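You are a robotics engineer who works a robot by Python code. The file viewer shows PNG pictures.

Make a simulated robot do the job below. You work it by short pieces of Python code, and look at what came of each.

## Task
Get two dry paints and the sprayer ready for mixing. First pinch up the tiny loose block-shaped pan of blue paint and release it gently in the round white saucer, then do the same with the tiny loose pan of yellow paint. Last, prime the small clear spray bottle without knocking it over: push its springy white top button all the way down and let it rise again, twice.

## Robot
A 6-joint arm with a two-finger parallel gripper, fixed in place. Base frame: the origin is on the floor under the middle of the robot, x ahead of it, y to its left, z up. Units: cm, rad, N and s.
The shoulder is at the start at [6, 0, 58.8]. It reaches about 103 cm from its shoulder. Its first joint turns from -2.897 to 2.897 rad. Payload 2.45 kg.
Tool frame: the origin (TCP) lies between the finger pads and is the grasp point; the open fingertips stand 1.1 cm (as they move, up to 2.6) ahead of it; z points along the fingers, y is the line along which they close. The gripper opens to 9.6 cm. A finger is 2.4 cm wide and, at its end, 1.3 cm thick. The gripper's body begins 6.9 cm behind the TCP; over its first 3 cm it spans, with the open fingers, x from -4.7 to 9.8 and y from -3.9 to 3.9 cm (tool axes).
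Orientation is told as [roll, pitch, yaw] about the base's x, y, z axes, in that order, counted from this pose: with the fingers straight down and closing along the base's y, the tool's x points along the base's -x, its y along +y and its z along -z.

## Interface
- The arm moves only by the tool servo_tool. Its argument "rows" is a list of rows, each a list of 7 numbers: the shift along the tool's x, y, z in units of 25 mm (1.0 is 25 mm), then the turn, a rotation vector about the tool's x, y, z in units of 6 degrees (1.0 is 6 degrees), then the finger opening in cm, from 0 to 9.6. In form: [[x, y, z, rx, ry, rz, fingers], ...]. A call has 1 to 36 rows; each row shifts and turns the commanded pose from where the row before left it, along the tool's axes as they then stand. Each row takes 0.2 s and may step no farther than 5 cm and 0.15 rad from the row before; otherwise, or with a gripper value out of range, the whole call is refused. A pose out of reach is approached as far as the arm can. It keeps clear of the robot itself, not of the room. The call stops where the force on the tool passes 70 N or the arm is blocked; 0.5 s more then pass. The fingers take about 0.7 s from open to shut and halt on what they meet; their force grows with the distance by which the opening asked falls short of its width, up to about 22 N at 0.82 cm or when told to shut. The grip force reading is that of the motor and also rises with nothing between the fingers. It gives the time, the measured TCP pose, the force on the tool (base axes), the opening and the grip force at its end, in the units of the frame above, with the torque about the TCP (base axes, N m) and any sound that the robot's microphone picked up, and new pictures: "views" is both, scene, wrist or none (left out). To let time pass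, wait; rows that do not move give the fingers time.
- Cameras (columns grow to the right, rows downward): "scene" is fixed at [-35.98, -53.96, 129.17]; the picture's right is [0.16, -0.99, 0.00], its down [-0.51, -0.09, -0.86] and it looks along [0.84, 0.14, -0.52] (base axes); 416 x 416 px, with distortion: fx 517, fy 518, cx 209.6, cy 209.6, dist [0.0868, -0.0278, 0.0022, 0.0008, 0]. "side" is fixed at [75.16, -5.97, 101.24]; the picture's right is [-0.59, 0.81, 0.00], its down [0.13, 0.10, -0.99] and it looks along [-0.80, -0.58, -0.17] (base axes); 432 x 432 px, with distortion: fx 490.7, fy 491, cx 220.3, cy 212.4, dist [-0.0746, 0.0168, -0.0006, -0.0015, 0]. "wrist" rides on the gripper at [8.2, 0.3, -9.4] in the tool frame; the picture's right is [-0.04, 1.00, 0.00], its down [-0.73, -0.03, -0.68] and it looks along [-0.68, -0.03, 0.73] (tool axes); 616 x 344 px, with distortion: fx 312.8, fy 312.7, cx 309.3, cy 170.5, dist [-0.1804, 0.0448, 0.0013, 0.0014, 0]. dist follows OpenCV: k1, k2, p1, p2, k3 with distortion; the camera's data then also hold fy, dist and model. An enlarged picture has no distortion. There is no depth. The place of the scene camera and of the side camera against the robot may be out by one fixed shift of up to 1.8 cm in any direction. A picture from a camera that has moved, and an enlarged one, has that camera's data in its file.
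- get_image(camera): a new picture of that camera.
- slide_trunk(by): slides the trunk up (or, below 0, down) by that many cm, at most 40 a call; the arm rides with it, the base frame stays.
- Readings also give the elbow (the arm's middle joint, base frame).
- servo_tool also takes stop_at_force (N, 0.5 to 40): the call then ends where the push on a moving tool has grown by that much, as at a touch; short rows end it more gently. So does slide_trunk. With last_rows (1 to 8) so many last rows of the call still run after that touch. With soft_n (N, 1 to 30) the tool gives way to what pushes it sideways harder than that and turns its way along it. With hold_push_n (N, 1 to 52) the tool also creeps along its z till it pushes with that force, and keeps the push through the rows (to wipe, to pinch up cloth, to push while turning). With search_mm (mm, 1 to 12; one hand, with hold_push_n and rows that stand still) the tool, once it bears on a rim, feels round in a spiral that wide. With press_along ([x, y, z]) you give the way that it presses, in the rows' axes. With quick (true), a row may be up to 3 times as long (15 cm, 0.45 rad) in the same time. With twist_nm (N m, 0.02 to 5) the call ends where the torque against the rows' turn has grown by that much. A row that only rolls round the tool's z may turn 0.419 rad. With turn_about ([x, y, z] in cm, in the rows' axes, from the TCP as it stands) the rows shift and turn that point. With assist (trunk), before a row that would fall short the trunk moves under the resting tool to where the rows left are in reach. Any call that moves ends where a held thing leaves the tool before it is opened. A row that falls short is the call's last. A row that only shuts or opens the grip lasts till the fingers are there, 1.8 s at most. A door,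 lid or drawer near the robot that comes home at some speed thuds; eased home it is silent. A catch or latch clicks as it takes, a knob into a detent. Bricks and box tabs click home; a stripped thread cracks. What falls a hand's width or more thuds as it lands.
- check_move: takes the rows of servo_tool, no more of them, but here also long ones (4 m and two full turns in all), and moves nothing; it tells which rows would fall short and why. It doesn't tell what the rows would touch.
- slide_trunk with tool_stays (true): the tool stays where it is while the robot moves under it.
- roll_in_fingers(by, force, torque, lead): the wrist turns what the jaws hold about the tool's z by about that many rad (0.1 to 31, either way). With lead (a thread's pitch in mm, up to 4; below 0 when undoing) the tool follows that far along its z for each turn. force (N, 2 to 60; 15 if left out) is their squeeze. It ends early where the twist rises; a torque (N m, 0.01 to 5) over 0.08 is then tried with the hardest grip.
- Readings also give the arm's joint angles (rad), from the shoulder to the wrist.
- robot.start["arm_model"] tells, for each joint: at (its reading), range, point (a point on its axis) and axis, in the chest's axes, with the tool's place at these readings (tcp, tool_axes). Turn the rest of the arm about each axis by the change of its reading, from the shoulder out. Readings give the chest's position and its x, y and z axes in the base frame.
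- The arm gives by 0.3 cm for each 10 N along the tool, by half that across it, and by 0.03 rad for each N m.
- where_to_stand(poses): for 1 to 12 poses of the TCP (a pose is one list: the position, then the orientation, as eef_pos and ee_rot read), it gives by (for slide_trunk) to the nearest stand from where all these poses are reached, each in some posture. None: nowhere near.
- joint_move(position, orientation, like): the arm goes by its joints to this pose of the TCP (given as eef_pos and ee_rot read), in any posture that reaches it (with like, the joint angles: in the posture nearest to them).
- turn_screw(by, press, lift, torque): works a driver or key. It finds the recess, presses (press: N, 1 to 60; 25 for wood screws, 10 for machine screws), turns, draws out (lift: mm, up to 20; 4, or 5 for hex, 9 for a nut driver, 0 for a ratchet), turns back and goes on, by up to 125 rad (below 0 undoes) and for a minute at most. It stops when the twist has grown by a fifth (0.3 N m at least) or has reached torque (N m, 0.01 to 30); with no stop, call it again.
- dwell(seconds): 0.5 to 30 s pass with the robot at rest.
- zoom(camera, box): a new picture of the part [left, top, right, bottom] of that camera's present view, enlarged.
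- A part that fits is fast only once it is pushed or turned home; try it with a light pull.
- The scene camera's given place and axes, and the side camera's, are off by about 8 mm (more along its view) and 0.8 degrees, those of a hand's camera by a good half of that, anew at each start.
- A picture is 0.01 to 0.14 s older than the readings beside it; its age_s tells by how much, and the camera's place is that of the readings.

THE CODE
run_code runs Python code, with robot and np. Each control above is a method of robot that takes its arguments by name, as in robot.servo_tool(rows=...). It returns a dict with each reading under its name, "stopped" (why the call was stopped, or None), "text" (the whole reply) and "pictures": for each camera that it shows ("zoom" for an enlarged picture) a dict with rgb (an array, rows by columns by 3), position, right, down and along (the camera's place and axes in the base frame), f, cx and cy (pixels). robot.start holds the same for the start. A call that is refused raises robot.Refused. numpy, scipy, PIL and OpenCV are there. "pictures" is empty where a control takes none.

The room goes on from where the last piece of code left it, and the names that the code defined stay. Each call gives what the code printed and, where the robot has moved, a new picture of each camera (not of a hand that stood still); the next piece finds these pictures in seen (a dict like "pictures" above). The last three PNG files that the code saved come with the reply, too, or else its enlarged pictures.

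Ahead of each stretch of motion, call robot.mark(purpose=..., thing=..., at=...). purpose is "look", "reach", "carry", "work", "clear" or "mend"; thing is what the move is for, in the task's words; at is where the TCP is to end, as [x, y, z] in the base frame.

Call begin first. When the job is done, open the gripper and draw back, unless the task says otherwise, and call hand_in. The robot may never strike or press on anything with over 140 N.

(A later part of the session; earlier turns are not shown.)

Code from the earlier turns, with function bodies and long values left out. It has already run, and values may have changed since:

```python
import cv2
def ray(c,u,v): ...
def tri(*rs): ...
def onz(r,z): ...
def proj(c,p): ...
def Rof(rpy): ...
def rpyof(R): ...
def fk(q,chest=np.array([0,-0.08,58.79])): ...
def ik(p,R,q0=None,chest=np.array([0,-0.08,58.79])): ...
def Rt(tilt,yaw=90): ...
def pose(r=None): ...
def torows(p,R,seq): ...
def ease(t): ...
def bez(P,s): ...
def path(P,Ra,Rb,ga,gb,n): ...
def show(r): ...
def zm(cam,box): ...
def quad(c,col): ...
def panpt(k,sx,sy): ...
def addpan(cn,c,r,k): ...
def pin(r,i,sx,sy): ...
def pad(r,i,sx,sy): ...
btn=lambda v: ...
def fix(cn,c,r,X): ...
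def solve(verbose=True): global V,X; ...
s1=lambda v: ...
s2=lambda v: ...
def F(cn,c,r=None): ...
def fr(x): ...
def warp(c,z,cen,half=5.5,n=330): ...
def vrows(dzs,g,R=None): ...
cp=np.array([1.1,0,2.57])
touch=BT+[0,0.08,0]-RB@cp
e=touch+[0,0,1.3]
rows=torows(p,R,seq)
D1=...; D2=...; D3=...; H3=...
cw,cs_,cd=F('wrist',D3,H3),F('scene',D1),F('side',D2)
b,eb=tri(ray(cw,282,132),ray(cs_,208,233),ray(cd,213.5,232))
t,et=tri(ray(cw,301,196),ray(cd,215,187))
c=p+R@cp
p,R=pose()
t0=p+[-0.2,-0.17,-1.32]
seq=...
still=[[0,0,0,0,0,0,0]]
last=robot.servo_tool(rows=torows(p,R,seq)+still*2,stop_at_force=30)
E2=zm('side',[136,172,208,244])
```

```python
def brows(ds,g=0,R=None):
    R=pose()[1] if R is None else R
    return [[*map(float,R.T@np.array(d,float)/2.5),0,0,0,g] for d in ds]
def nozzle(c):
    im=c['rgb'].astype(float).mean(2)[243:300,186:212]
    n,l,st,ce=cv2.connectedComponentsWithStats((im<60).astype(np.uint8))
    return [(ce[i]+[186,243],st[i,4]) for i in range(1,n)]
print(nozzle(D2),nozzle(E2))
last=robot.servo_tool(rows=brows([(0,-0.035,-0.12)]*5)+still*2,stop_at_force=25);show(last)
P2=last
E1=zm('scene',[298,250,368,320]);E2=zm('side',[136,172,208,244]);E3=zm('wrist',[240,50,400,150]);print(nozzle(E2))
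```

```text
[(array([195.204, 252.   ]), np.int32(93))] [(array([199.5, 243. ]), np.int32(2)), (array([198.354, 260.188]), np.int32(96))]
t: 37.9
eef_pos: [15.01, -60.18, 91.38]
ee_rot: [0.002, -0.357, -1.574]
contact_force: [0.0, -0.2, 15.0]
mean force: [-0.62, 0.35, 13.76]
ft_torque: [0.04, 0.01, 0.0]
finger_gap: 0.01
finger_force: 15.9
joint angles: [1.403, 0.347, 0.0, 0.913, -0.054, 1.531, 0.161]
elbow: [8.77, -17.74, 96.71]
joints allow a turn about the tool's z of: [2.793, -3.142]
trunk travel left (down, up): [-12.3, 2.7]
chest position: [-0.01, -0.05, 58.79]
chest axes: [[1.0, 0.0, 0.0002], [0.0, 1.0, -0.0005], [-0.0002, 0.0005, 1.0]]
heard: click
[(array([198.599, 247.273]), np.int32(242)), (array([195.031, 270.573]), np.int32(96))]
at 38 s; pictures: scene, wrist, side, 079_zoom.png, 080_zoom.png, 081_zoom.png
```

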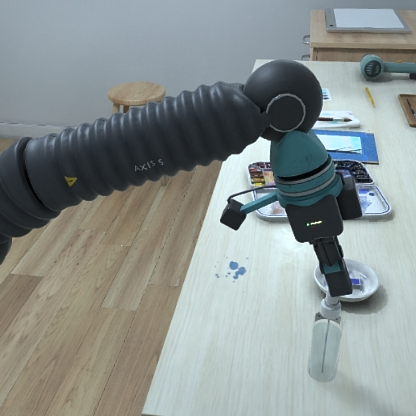

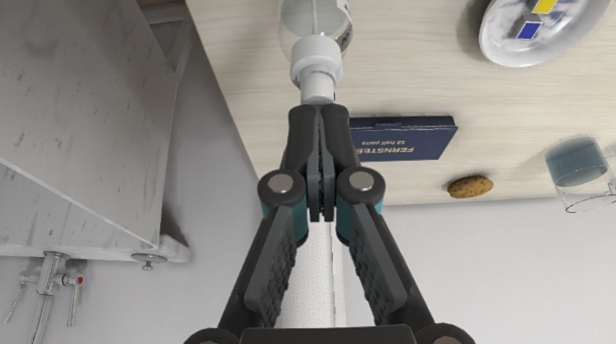

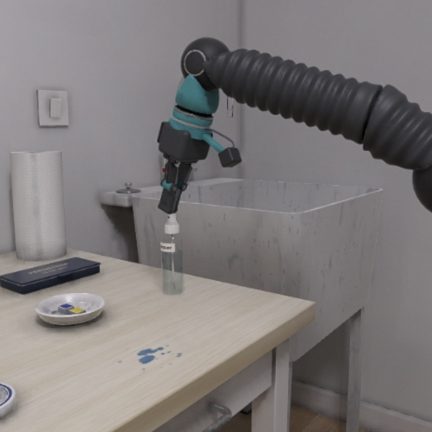

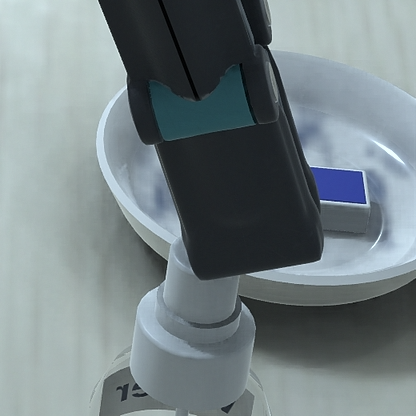

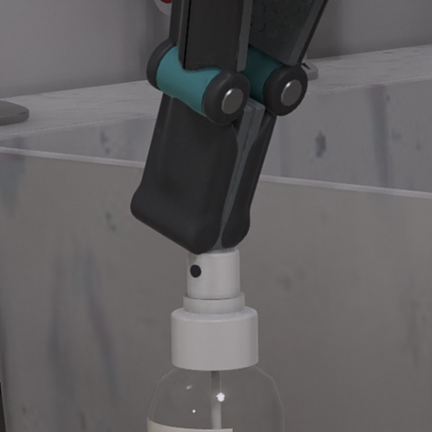

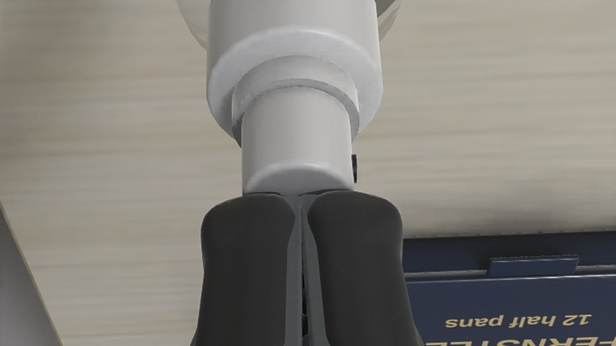

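```python
last=robot.servo_tool(rows=brows([(0,-0.028,-0.11)]*3)+still*2,stop_at_force=20);show(last)
P3=last
E2=zm('side',[136,172,208,244]);E3=zm('wrist',[240,50,400,150]);print(nozzle(E2))
```

```text
t: 39.1
eef_pos: [14.93, -60.2, 91.33]
ee_rot: [0.004, -0.357, -1.574]
contact_force: [1.3, 1.2, 17.1]
mean force: [0.11, 1.17, 17.16]
ft_torque: [0.08, -0.01, 0.0]
finger_gap: 0.01
finger_force: 15.8
joint angles: [1.403, 0.346, 0.0, 0.918, -0.054, 1.525, 0.161]
elbow: [8.85, -17.94, 96.72]
joints allow a turn about the tool's z of: [2.793, -3.142]
trunk travel left (down, up): [-12.3, 2.7]
chest position: [-0.01, -0.04, 58.79]
chest axes: [[1.0, 0.0, 0.0002], [0.0, 1.0, -0.0007], [-0.0002, 0.0007, 1.0]]
[(array([198.563, 248.723]), np.int32(318)), (array([195.375, 273.417]), np.int32(96))]
at 39 s; pictures: scene, wrist, side, 084_zoom.png, 085_zoom.png
```

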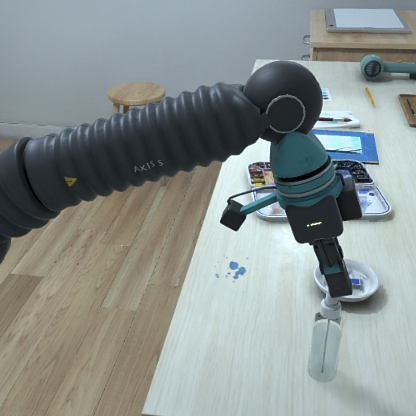

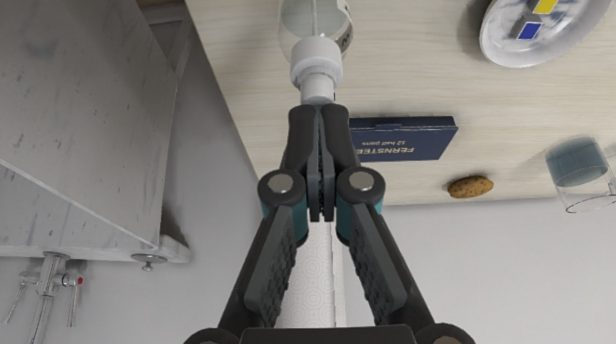

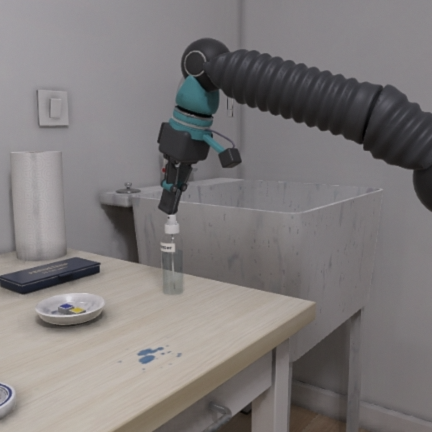

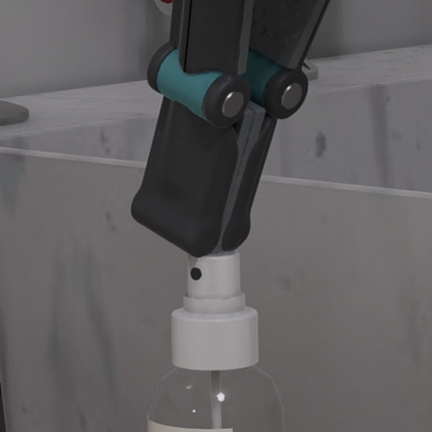

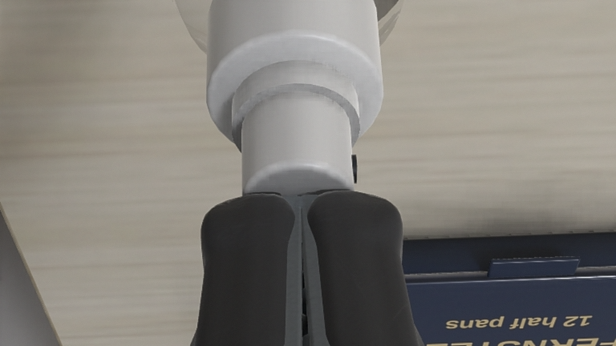

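```python
last=robot.servo_tool(rows=brows([(0,-0.03,-0.11)]*2)+still*2,stop_at_force=20);show(last)
E2=zm('side',[136,172,208,244]);nz=nozzle(E2);print(nz)
if nz[-1][0][1]<274.4:
    tot=np.array([0,0.175+0.084+0.06+0.0,0.55+0.6+0.33+0.22+0.35])
    fr_=np.diff([ease(i/7) for i in range(8)])
    # unload along the same line as it was loaded (y eases back while the force falls)
    zc=np.cumsum(fr_)*tot[2];yc=np.interp(zc,[0,1.7],[0,0.42])
    ds=np.diff(np.vstack([[0,0,0],np.c_[0*zc,yc,zc]]),axis=0)
    last=robot.servo_tool(rows=brows(ds)+still*2);show(last)
    U1=zm('side',[136,172,208,244]);U2=zm('wrist',[240,50,400,150]);print(nozzle(U1))
```

```text
t: 40.1
eef_pos: [14.94, -60.22, 91.32]
ee_rot: [0.005, -0.356, -1.572]
contact_force: [0.1, 0.8, 23.5]
mean force: [-0.13, 1.76, 22.84]
ft_torque: [0.08, 0.0, -0.01]
finger_gap: 0.01
finger_force: 15.7
joint angles: [1.403, 0.346, 0.0, 0.92, -0.054, 1.522, 0.162]
elbow: [8.85, -17.94, 96.72]
joints allow a turn about the tool's z of: [2.793, -3.142]
trunk travel left (down, up): [-12.3, 2.7]
chest position: [-0.14, 0.08, 58.8]
chest axes: [[1.0, -0.0001, 0.0002], [0.0001, 1.0, -0.0011], [-0.0002, 0.0011, 1.0]]
[(array([198.298, 248.88 ]), np.int32(326)), (array([194.412, 273.464]), np.int32(97))]
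t: 42.0
eef_pos: [14.92, -60.15, 92.16]
ee_rot: [0.004, -0.35, -1.571]
contact_force: [-0.2, 0.2, 0.2]
mean force: [0.0, -0.09, 0.13]
ft_torque: [0.0, 0.02, -0.03]
finger_gap: 0.01
finger_force: 18.3
joint angles: [1.403, 0.361, 0.0, 0.866, -0.054, 1.569, 0.159]
elbow: [9.41, -18.05, 96.18]
joints allow a turn about the tool's z of: [2.793, -3.142]
trunk travel left (down, up): [-12.3, 2.7]
chest position: [-0.09, -0.02, 58.71]
chest axes: [[1.0, 0.0, 0.0], [0.0, 1.0, 0.0002], [0.0, -0.0002, 1.0]]
[(array([195.204, 252.   ]), np.int32(93))]
at 42 s; pictures: scene, wrist, side, 088_zoom.png, 090_zoom.png, 091_zoom.png
```

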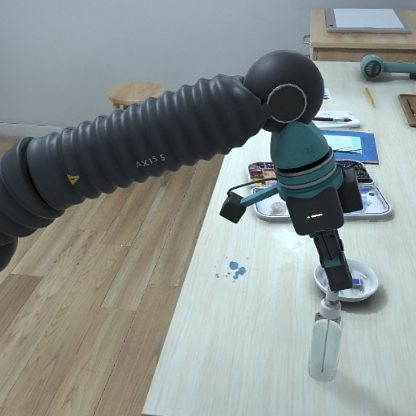

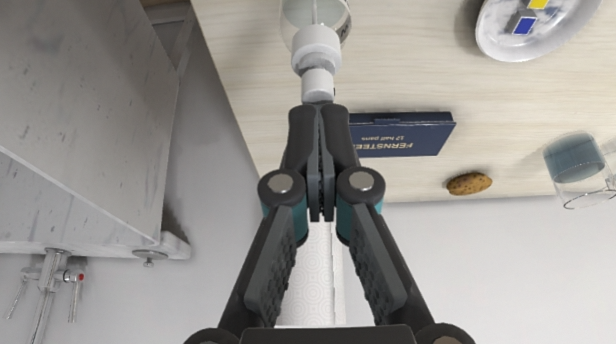

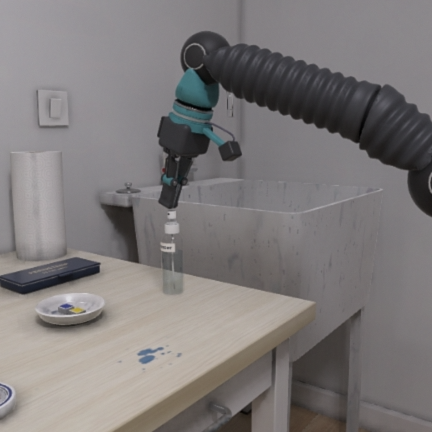

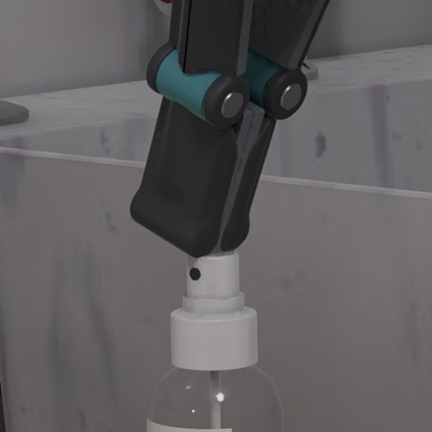

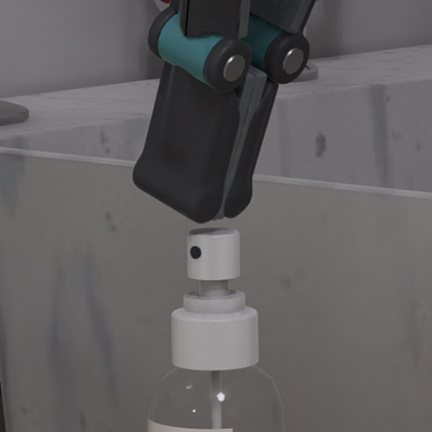

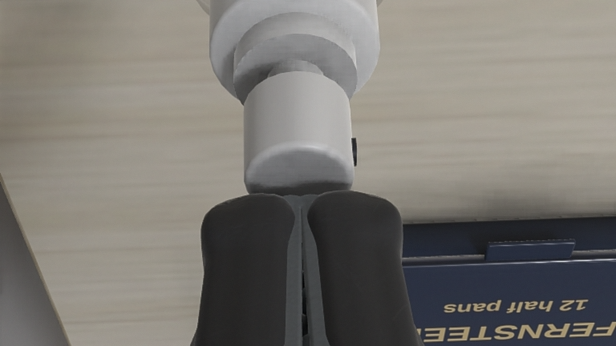

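```python
zc=np.array([ease(i/10) for i in range(1,11)])*2.0;yc=np.interp(zc,[0.35,2.0],[0,0.38])
dn=-np.diff(np.vstack([[0,0,0],np.c_[0*zc,yc,zc]]),axis=0)
robot.mark(purpose='work',thing='top button of the spray bottle',at=[14.93,-60.2,91.3])
last=robot.servo_tool(rows=brows(dn)+still*2,stop_at_force=35);show(last)
E2=zm('side',[136,172,208,244]);print(nozzle(E2))
```

```text
t: 44.6
eef_pos: [14.96, -60.12, 91.22]
ee_rot: [0.006, -0.358, -1.572]
contact_force: [-0.4, 0.9, 21.0]
mean force: [0.12, 1.09, 21.24]
ft_torque: [0.1, -0.01, 0.0]
finger_gap: 0.01
finger_force: 16.1
joint angles: [1.403, 0.346, 0.0, 0.922, -0.054, 1.524, 0.161]
elbow: [9.19, -17.82, 96.96]
joints allow a turn about the tool's z of: [2.793, -3.142]
trunk travel left (down, up): [-12.3, 2.7]
chest position: [-0.1, 0.03, 58.72]
chest axes: [[1.0, 0.0001, 0.0002], [-0.0001, 1.0, -0.001], [-0.0002, 0.001, 1.0]]
heard: click
[(array([198.585, 248.814]), np.int32(323)), (array([194.281, 273.458]), np.int32(96))]
at 45 s; pictures: scene, wrist, side, 094_zoom.png
```

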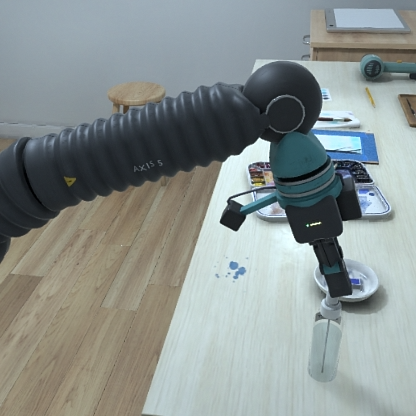

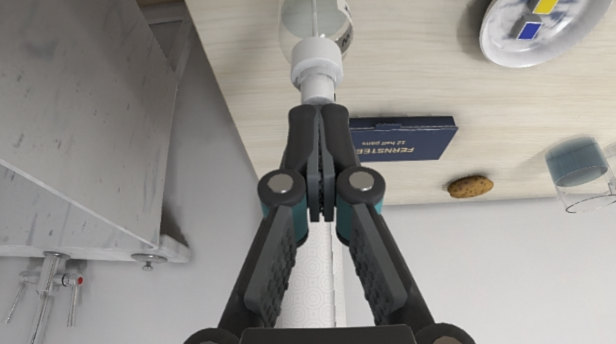

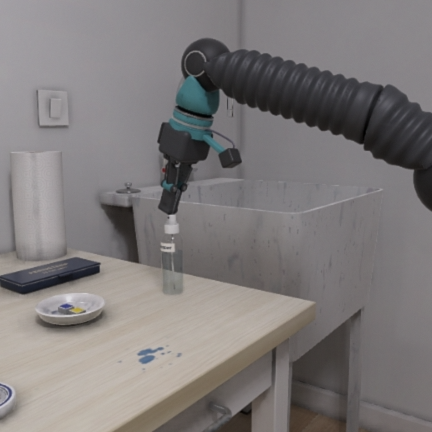

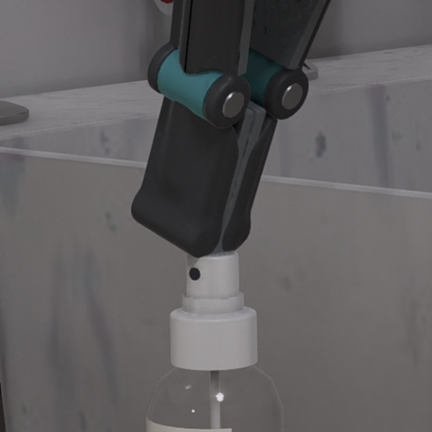

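```python
p,R=pose()
zc=np.array([0.12,0.4,0.75,1.1,1.45,1.85,2.4]);yc=np.interp(zc,[0,1.65],[0,0.38])
seq=[(p+[0,y,z],R,0) for y,z in zip(yc,zc)]
a=seq[-1][0];e=p+[0,13,8.5]
for i in range(1,13):
    t=i/12;s=0.6*t+1.8*t*t-1.4*t**3
    seq.append((bez([a,a+[0,0,4],e],s),R,float(np.clip((i-2)*1.3,0,9.6))))
rows=torows(p,R,seq)
c=robot.check_move(rows=rows);print(c['text'])
if 'every row' in c['text']:
    robot.mark(purpose='clear',thing='top button of the spray bottle',at=(e-[0,0.4,1.0]).tolist())
    last=robot.servo_tool(rows=rows);show(last)
    W1=zm('side',[136,172,208,244]);print(nozzle(W1));W2=zm('scene',[270,250,410,390]);W3=zm('side',[25,265,115,355])
```

```text
every row is in reach
t: 48.7
eef_pos: [15.18, -47.55, 98.83]
ee_rot: [0.0, -0.352, -1.571]
contact_force: [-0.2, 0.2, -0.8]
ft_torque: [-0.01, 0.01, -0.01]
finger_gap: 9.62
finger_force: 0.2
joint angles: [1.347, 0.091, 0.0, 1.047, -0.075, 1.662, 0.202]
elbow: [7.86, -7.4, 99.86]
joints allow a turn about the tool's z of: [2.793, -3.142]
trunk travel left (down, up): [-12.3, 2.7]
chest position: [-0.09, -0.01, 58.72]
chest axes: [[1.0, 0.0, 0.0], [0.0, 1.0, -0.0001], [0.0, 0.0001, 1.0]]
[(array([194.714, 251.901]), np.int32(91))]
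at 49 s; pictures: scene, wrist, side, 098_zoom.png, 099_zoom.png, 100_zoom.png
```

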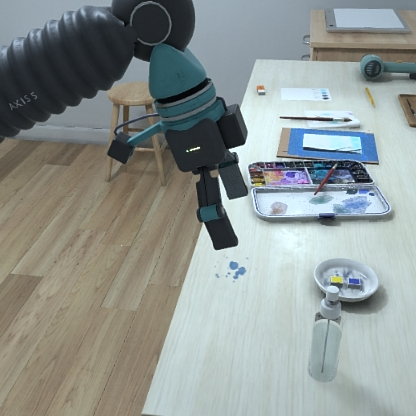

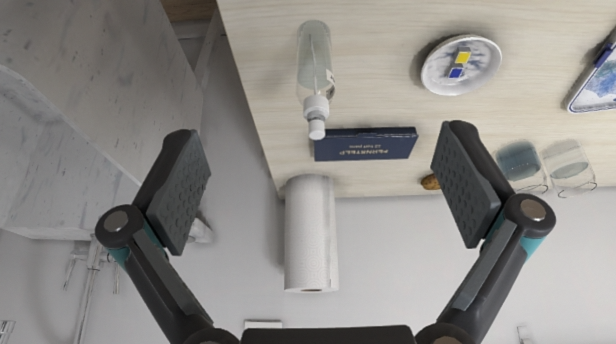

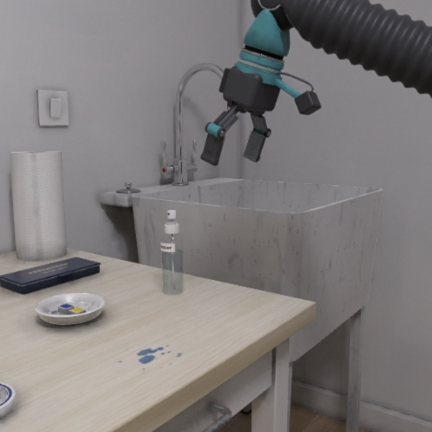

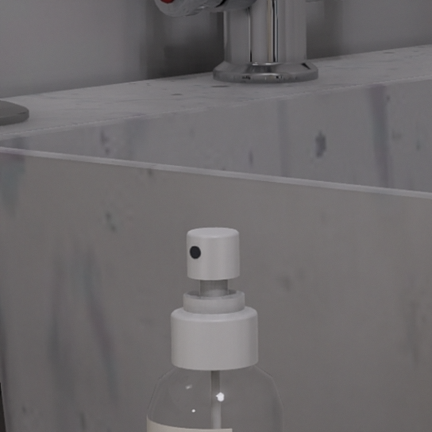

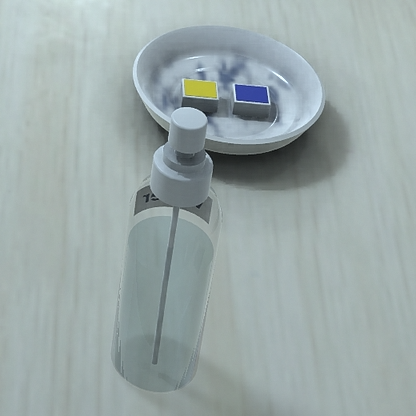

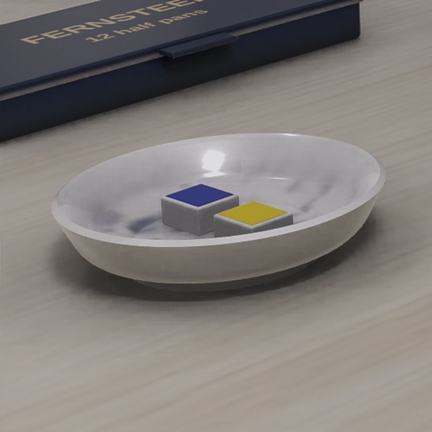

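Request:
hand_in()

```text
Handed in.
```

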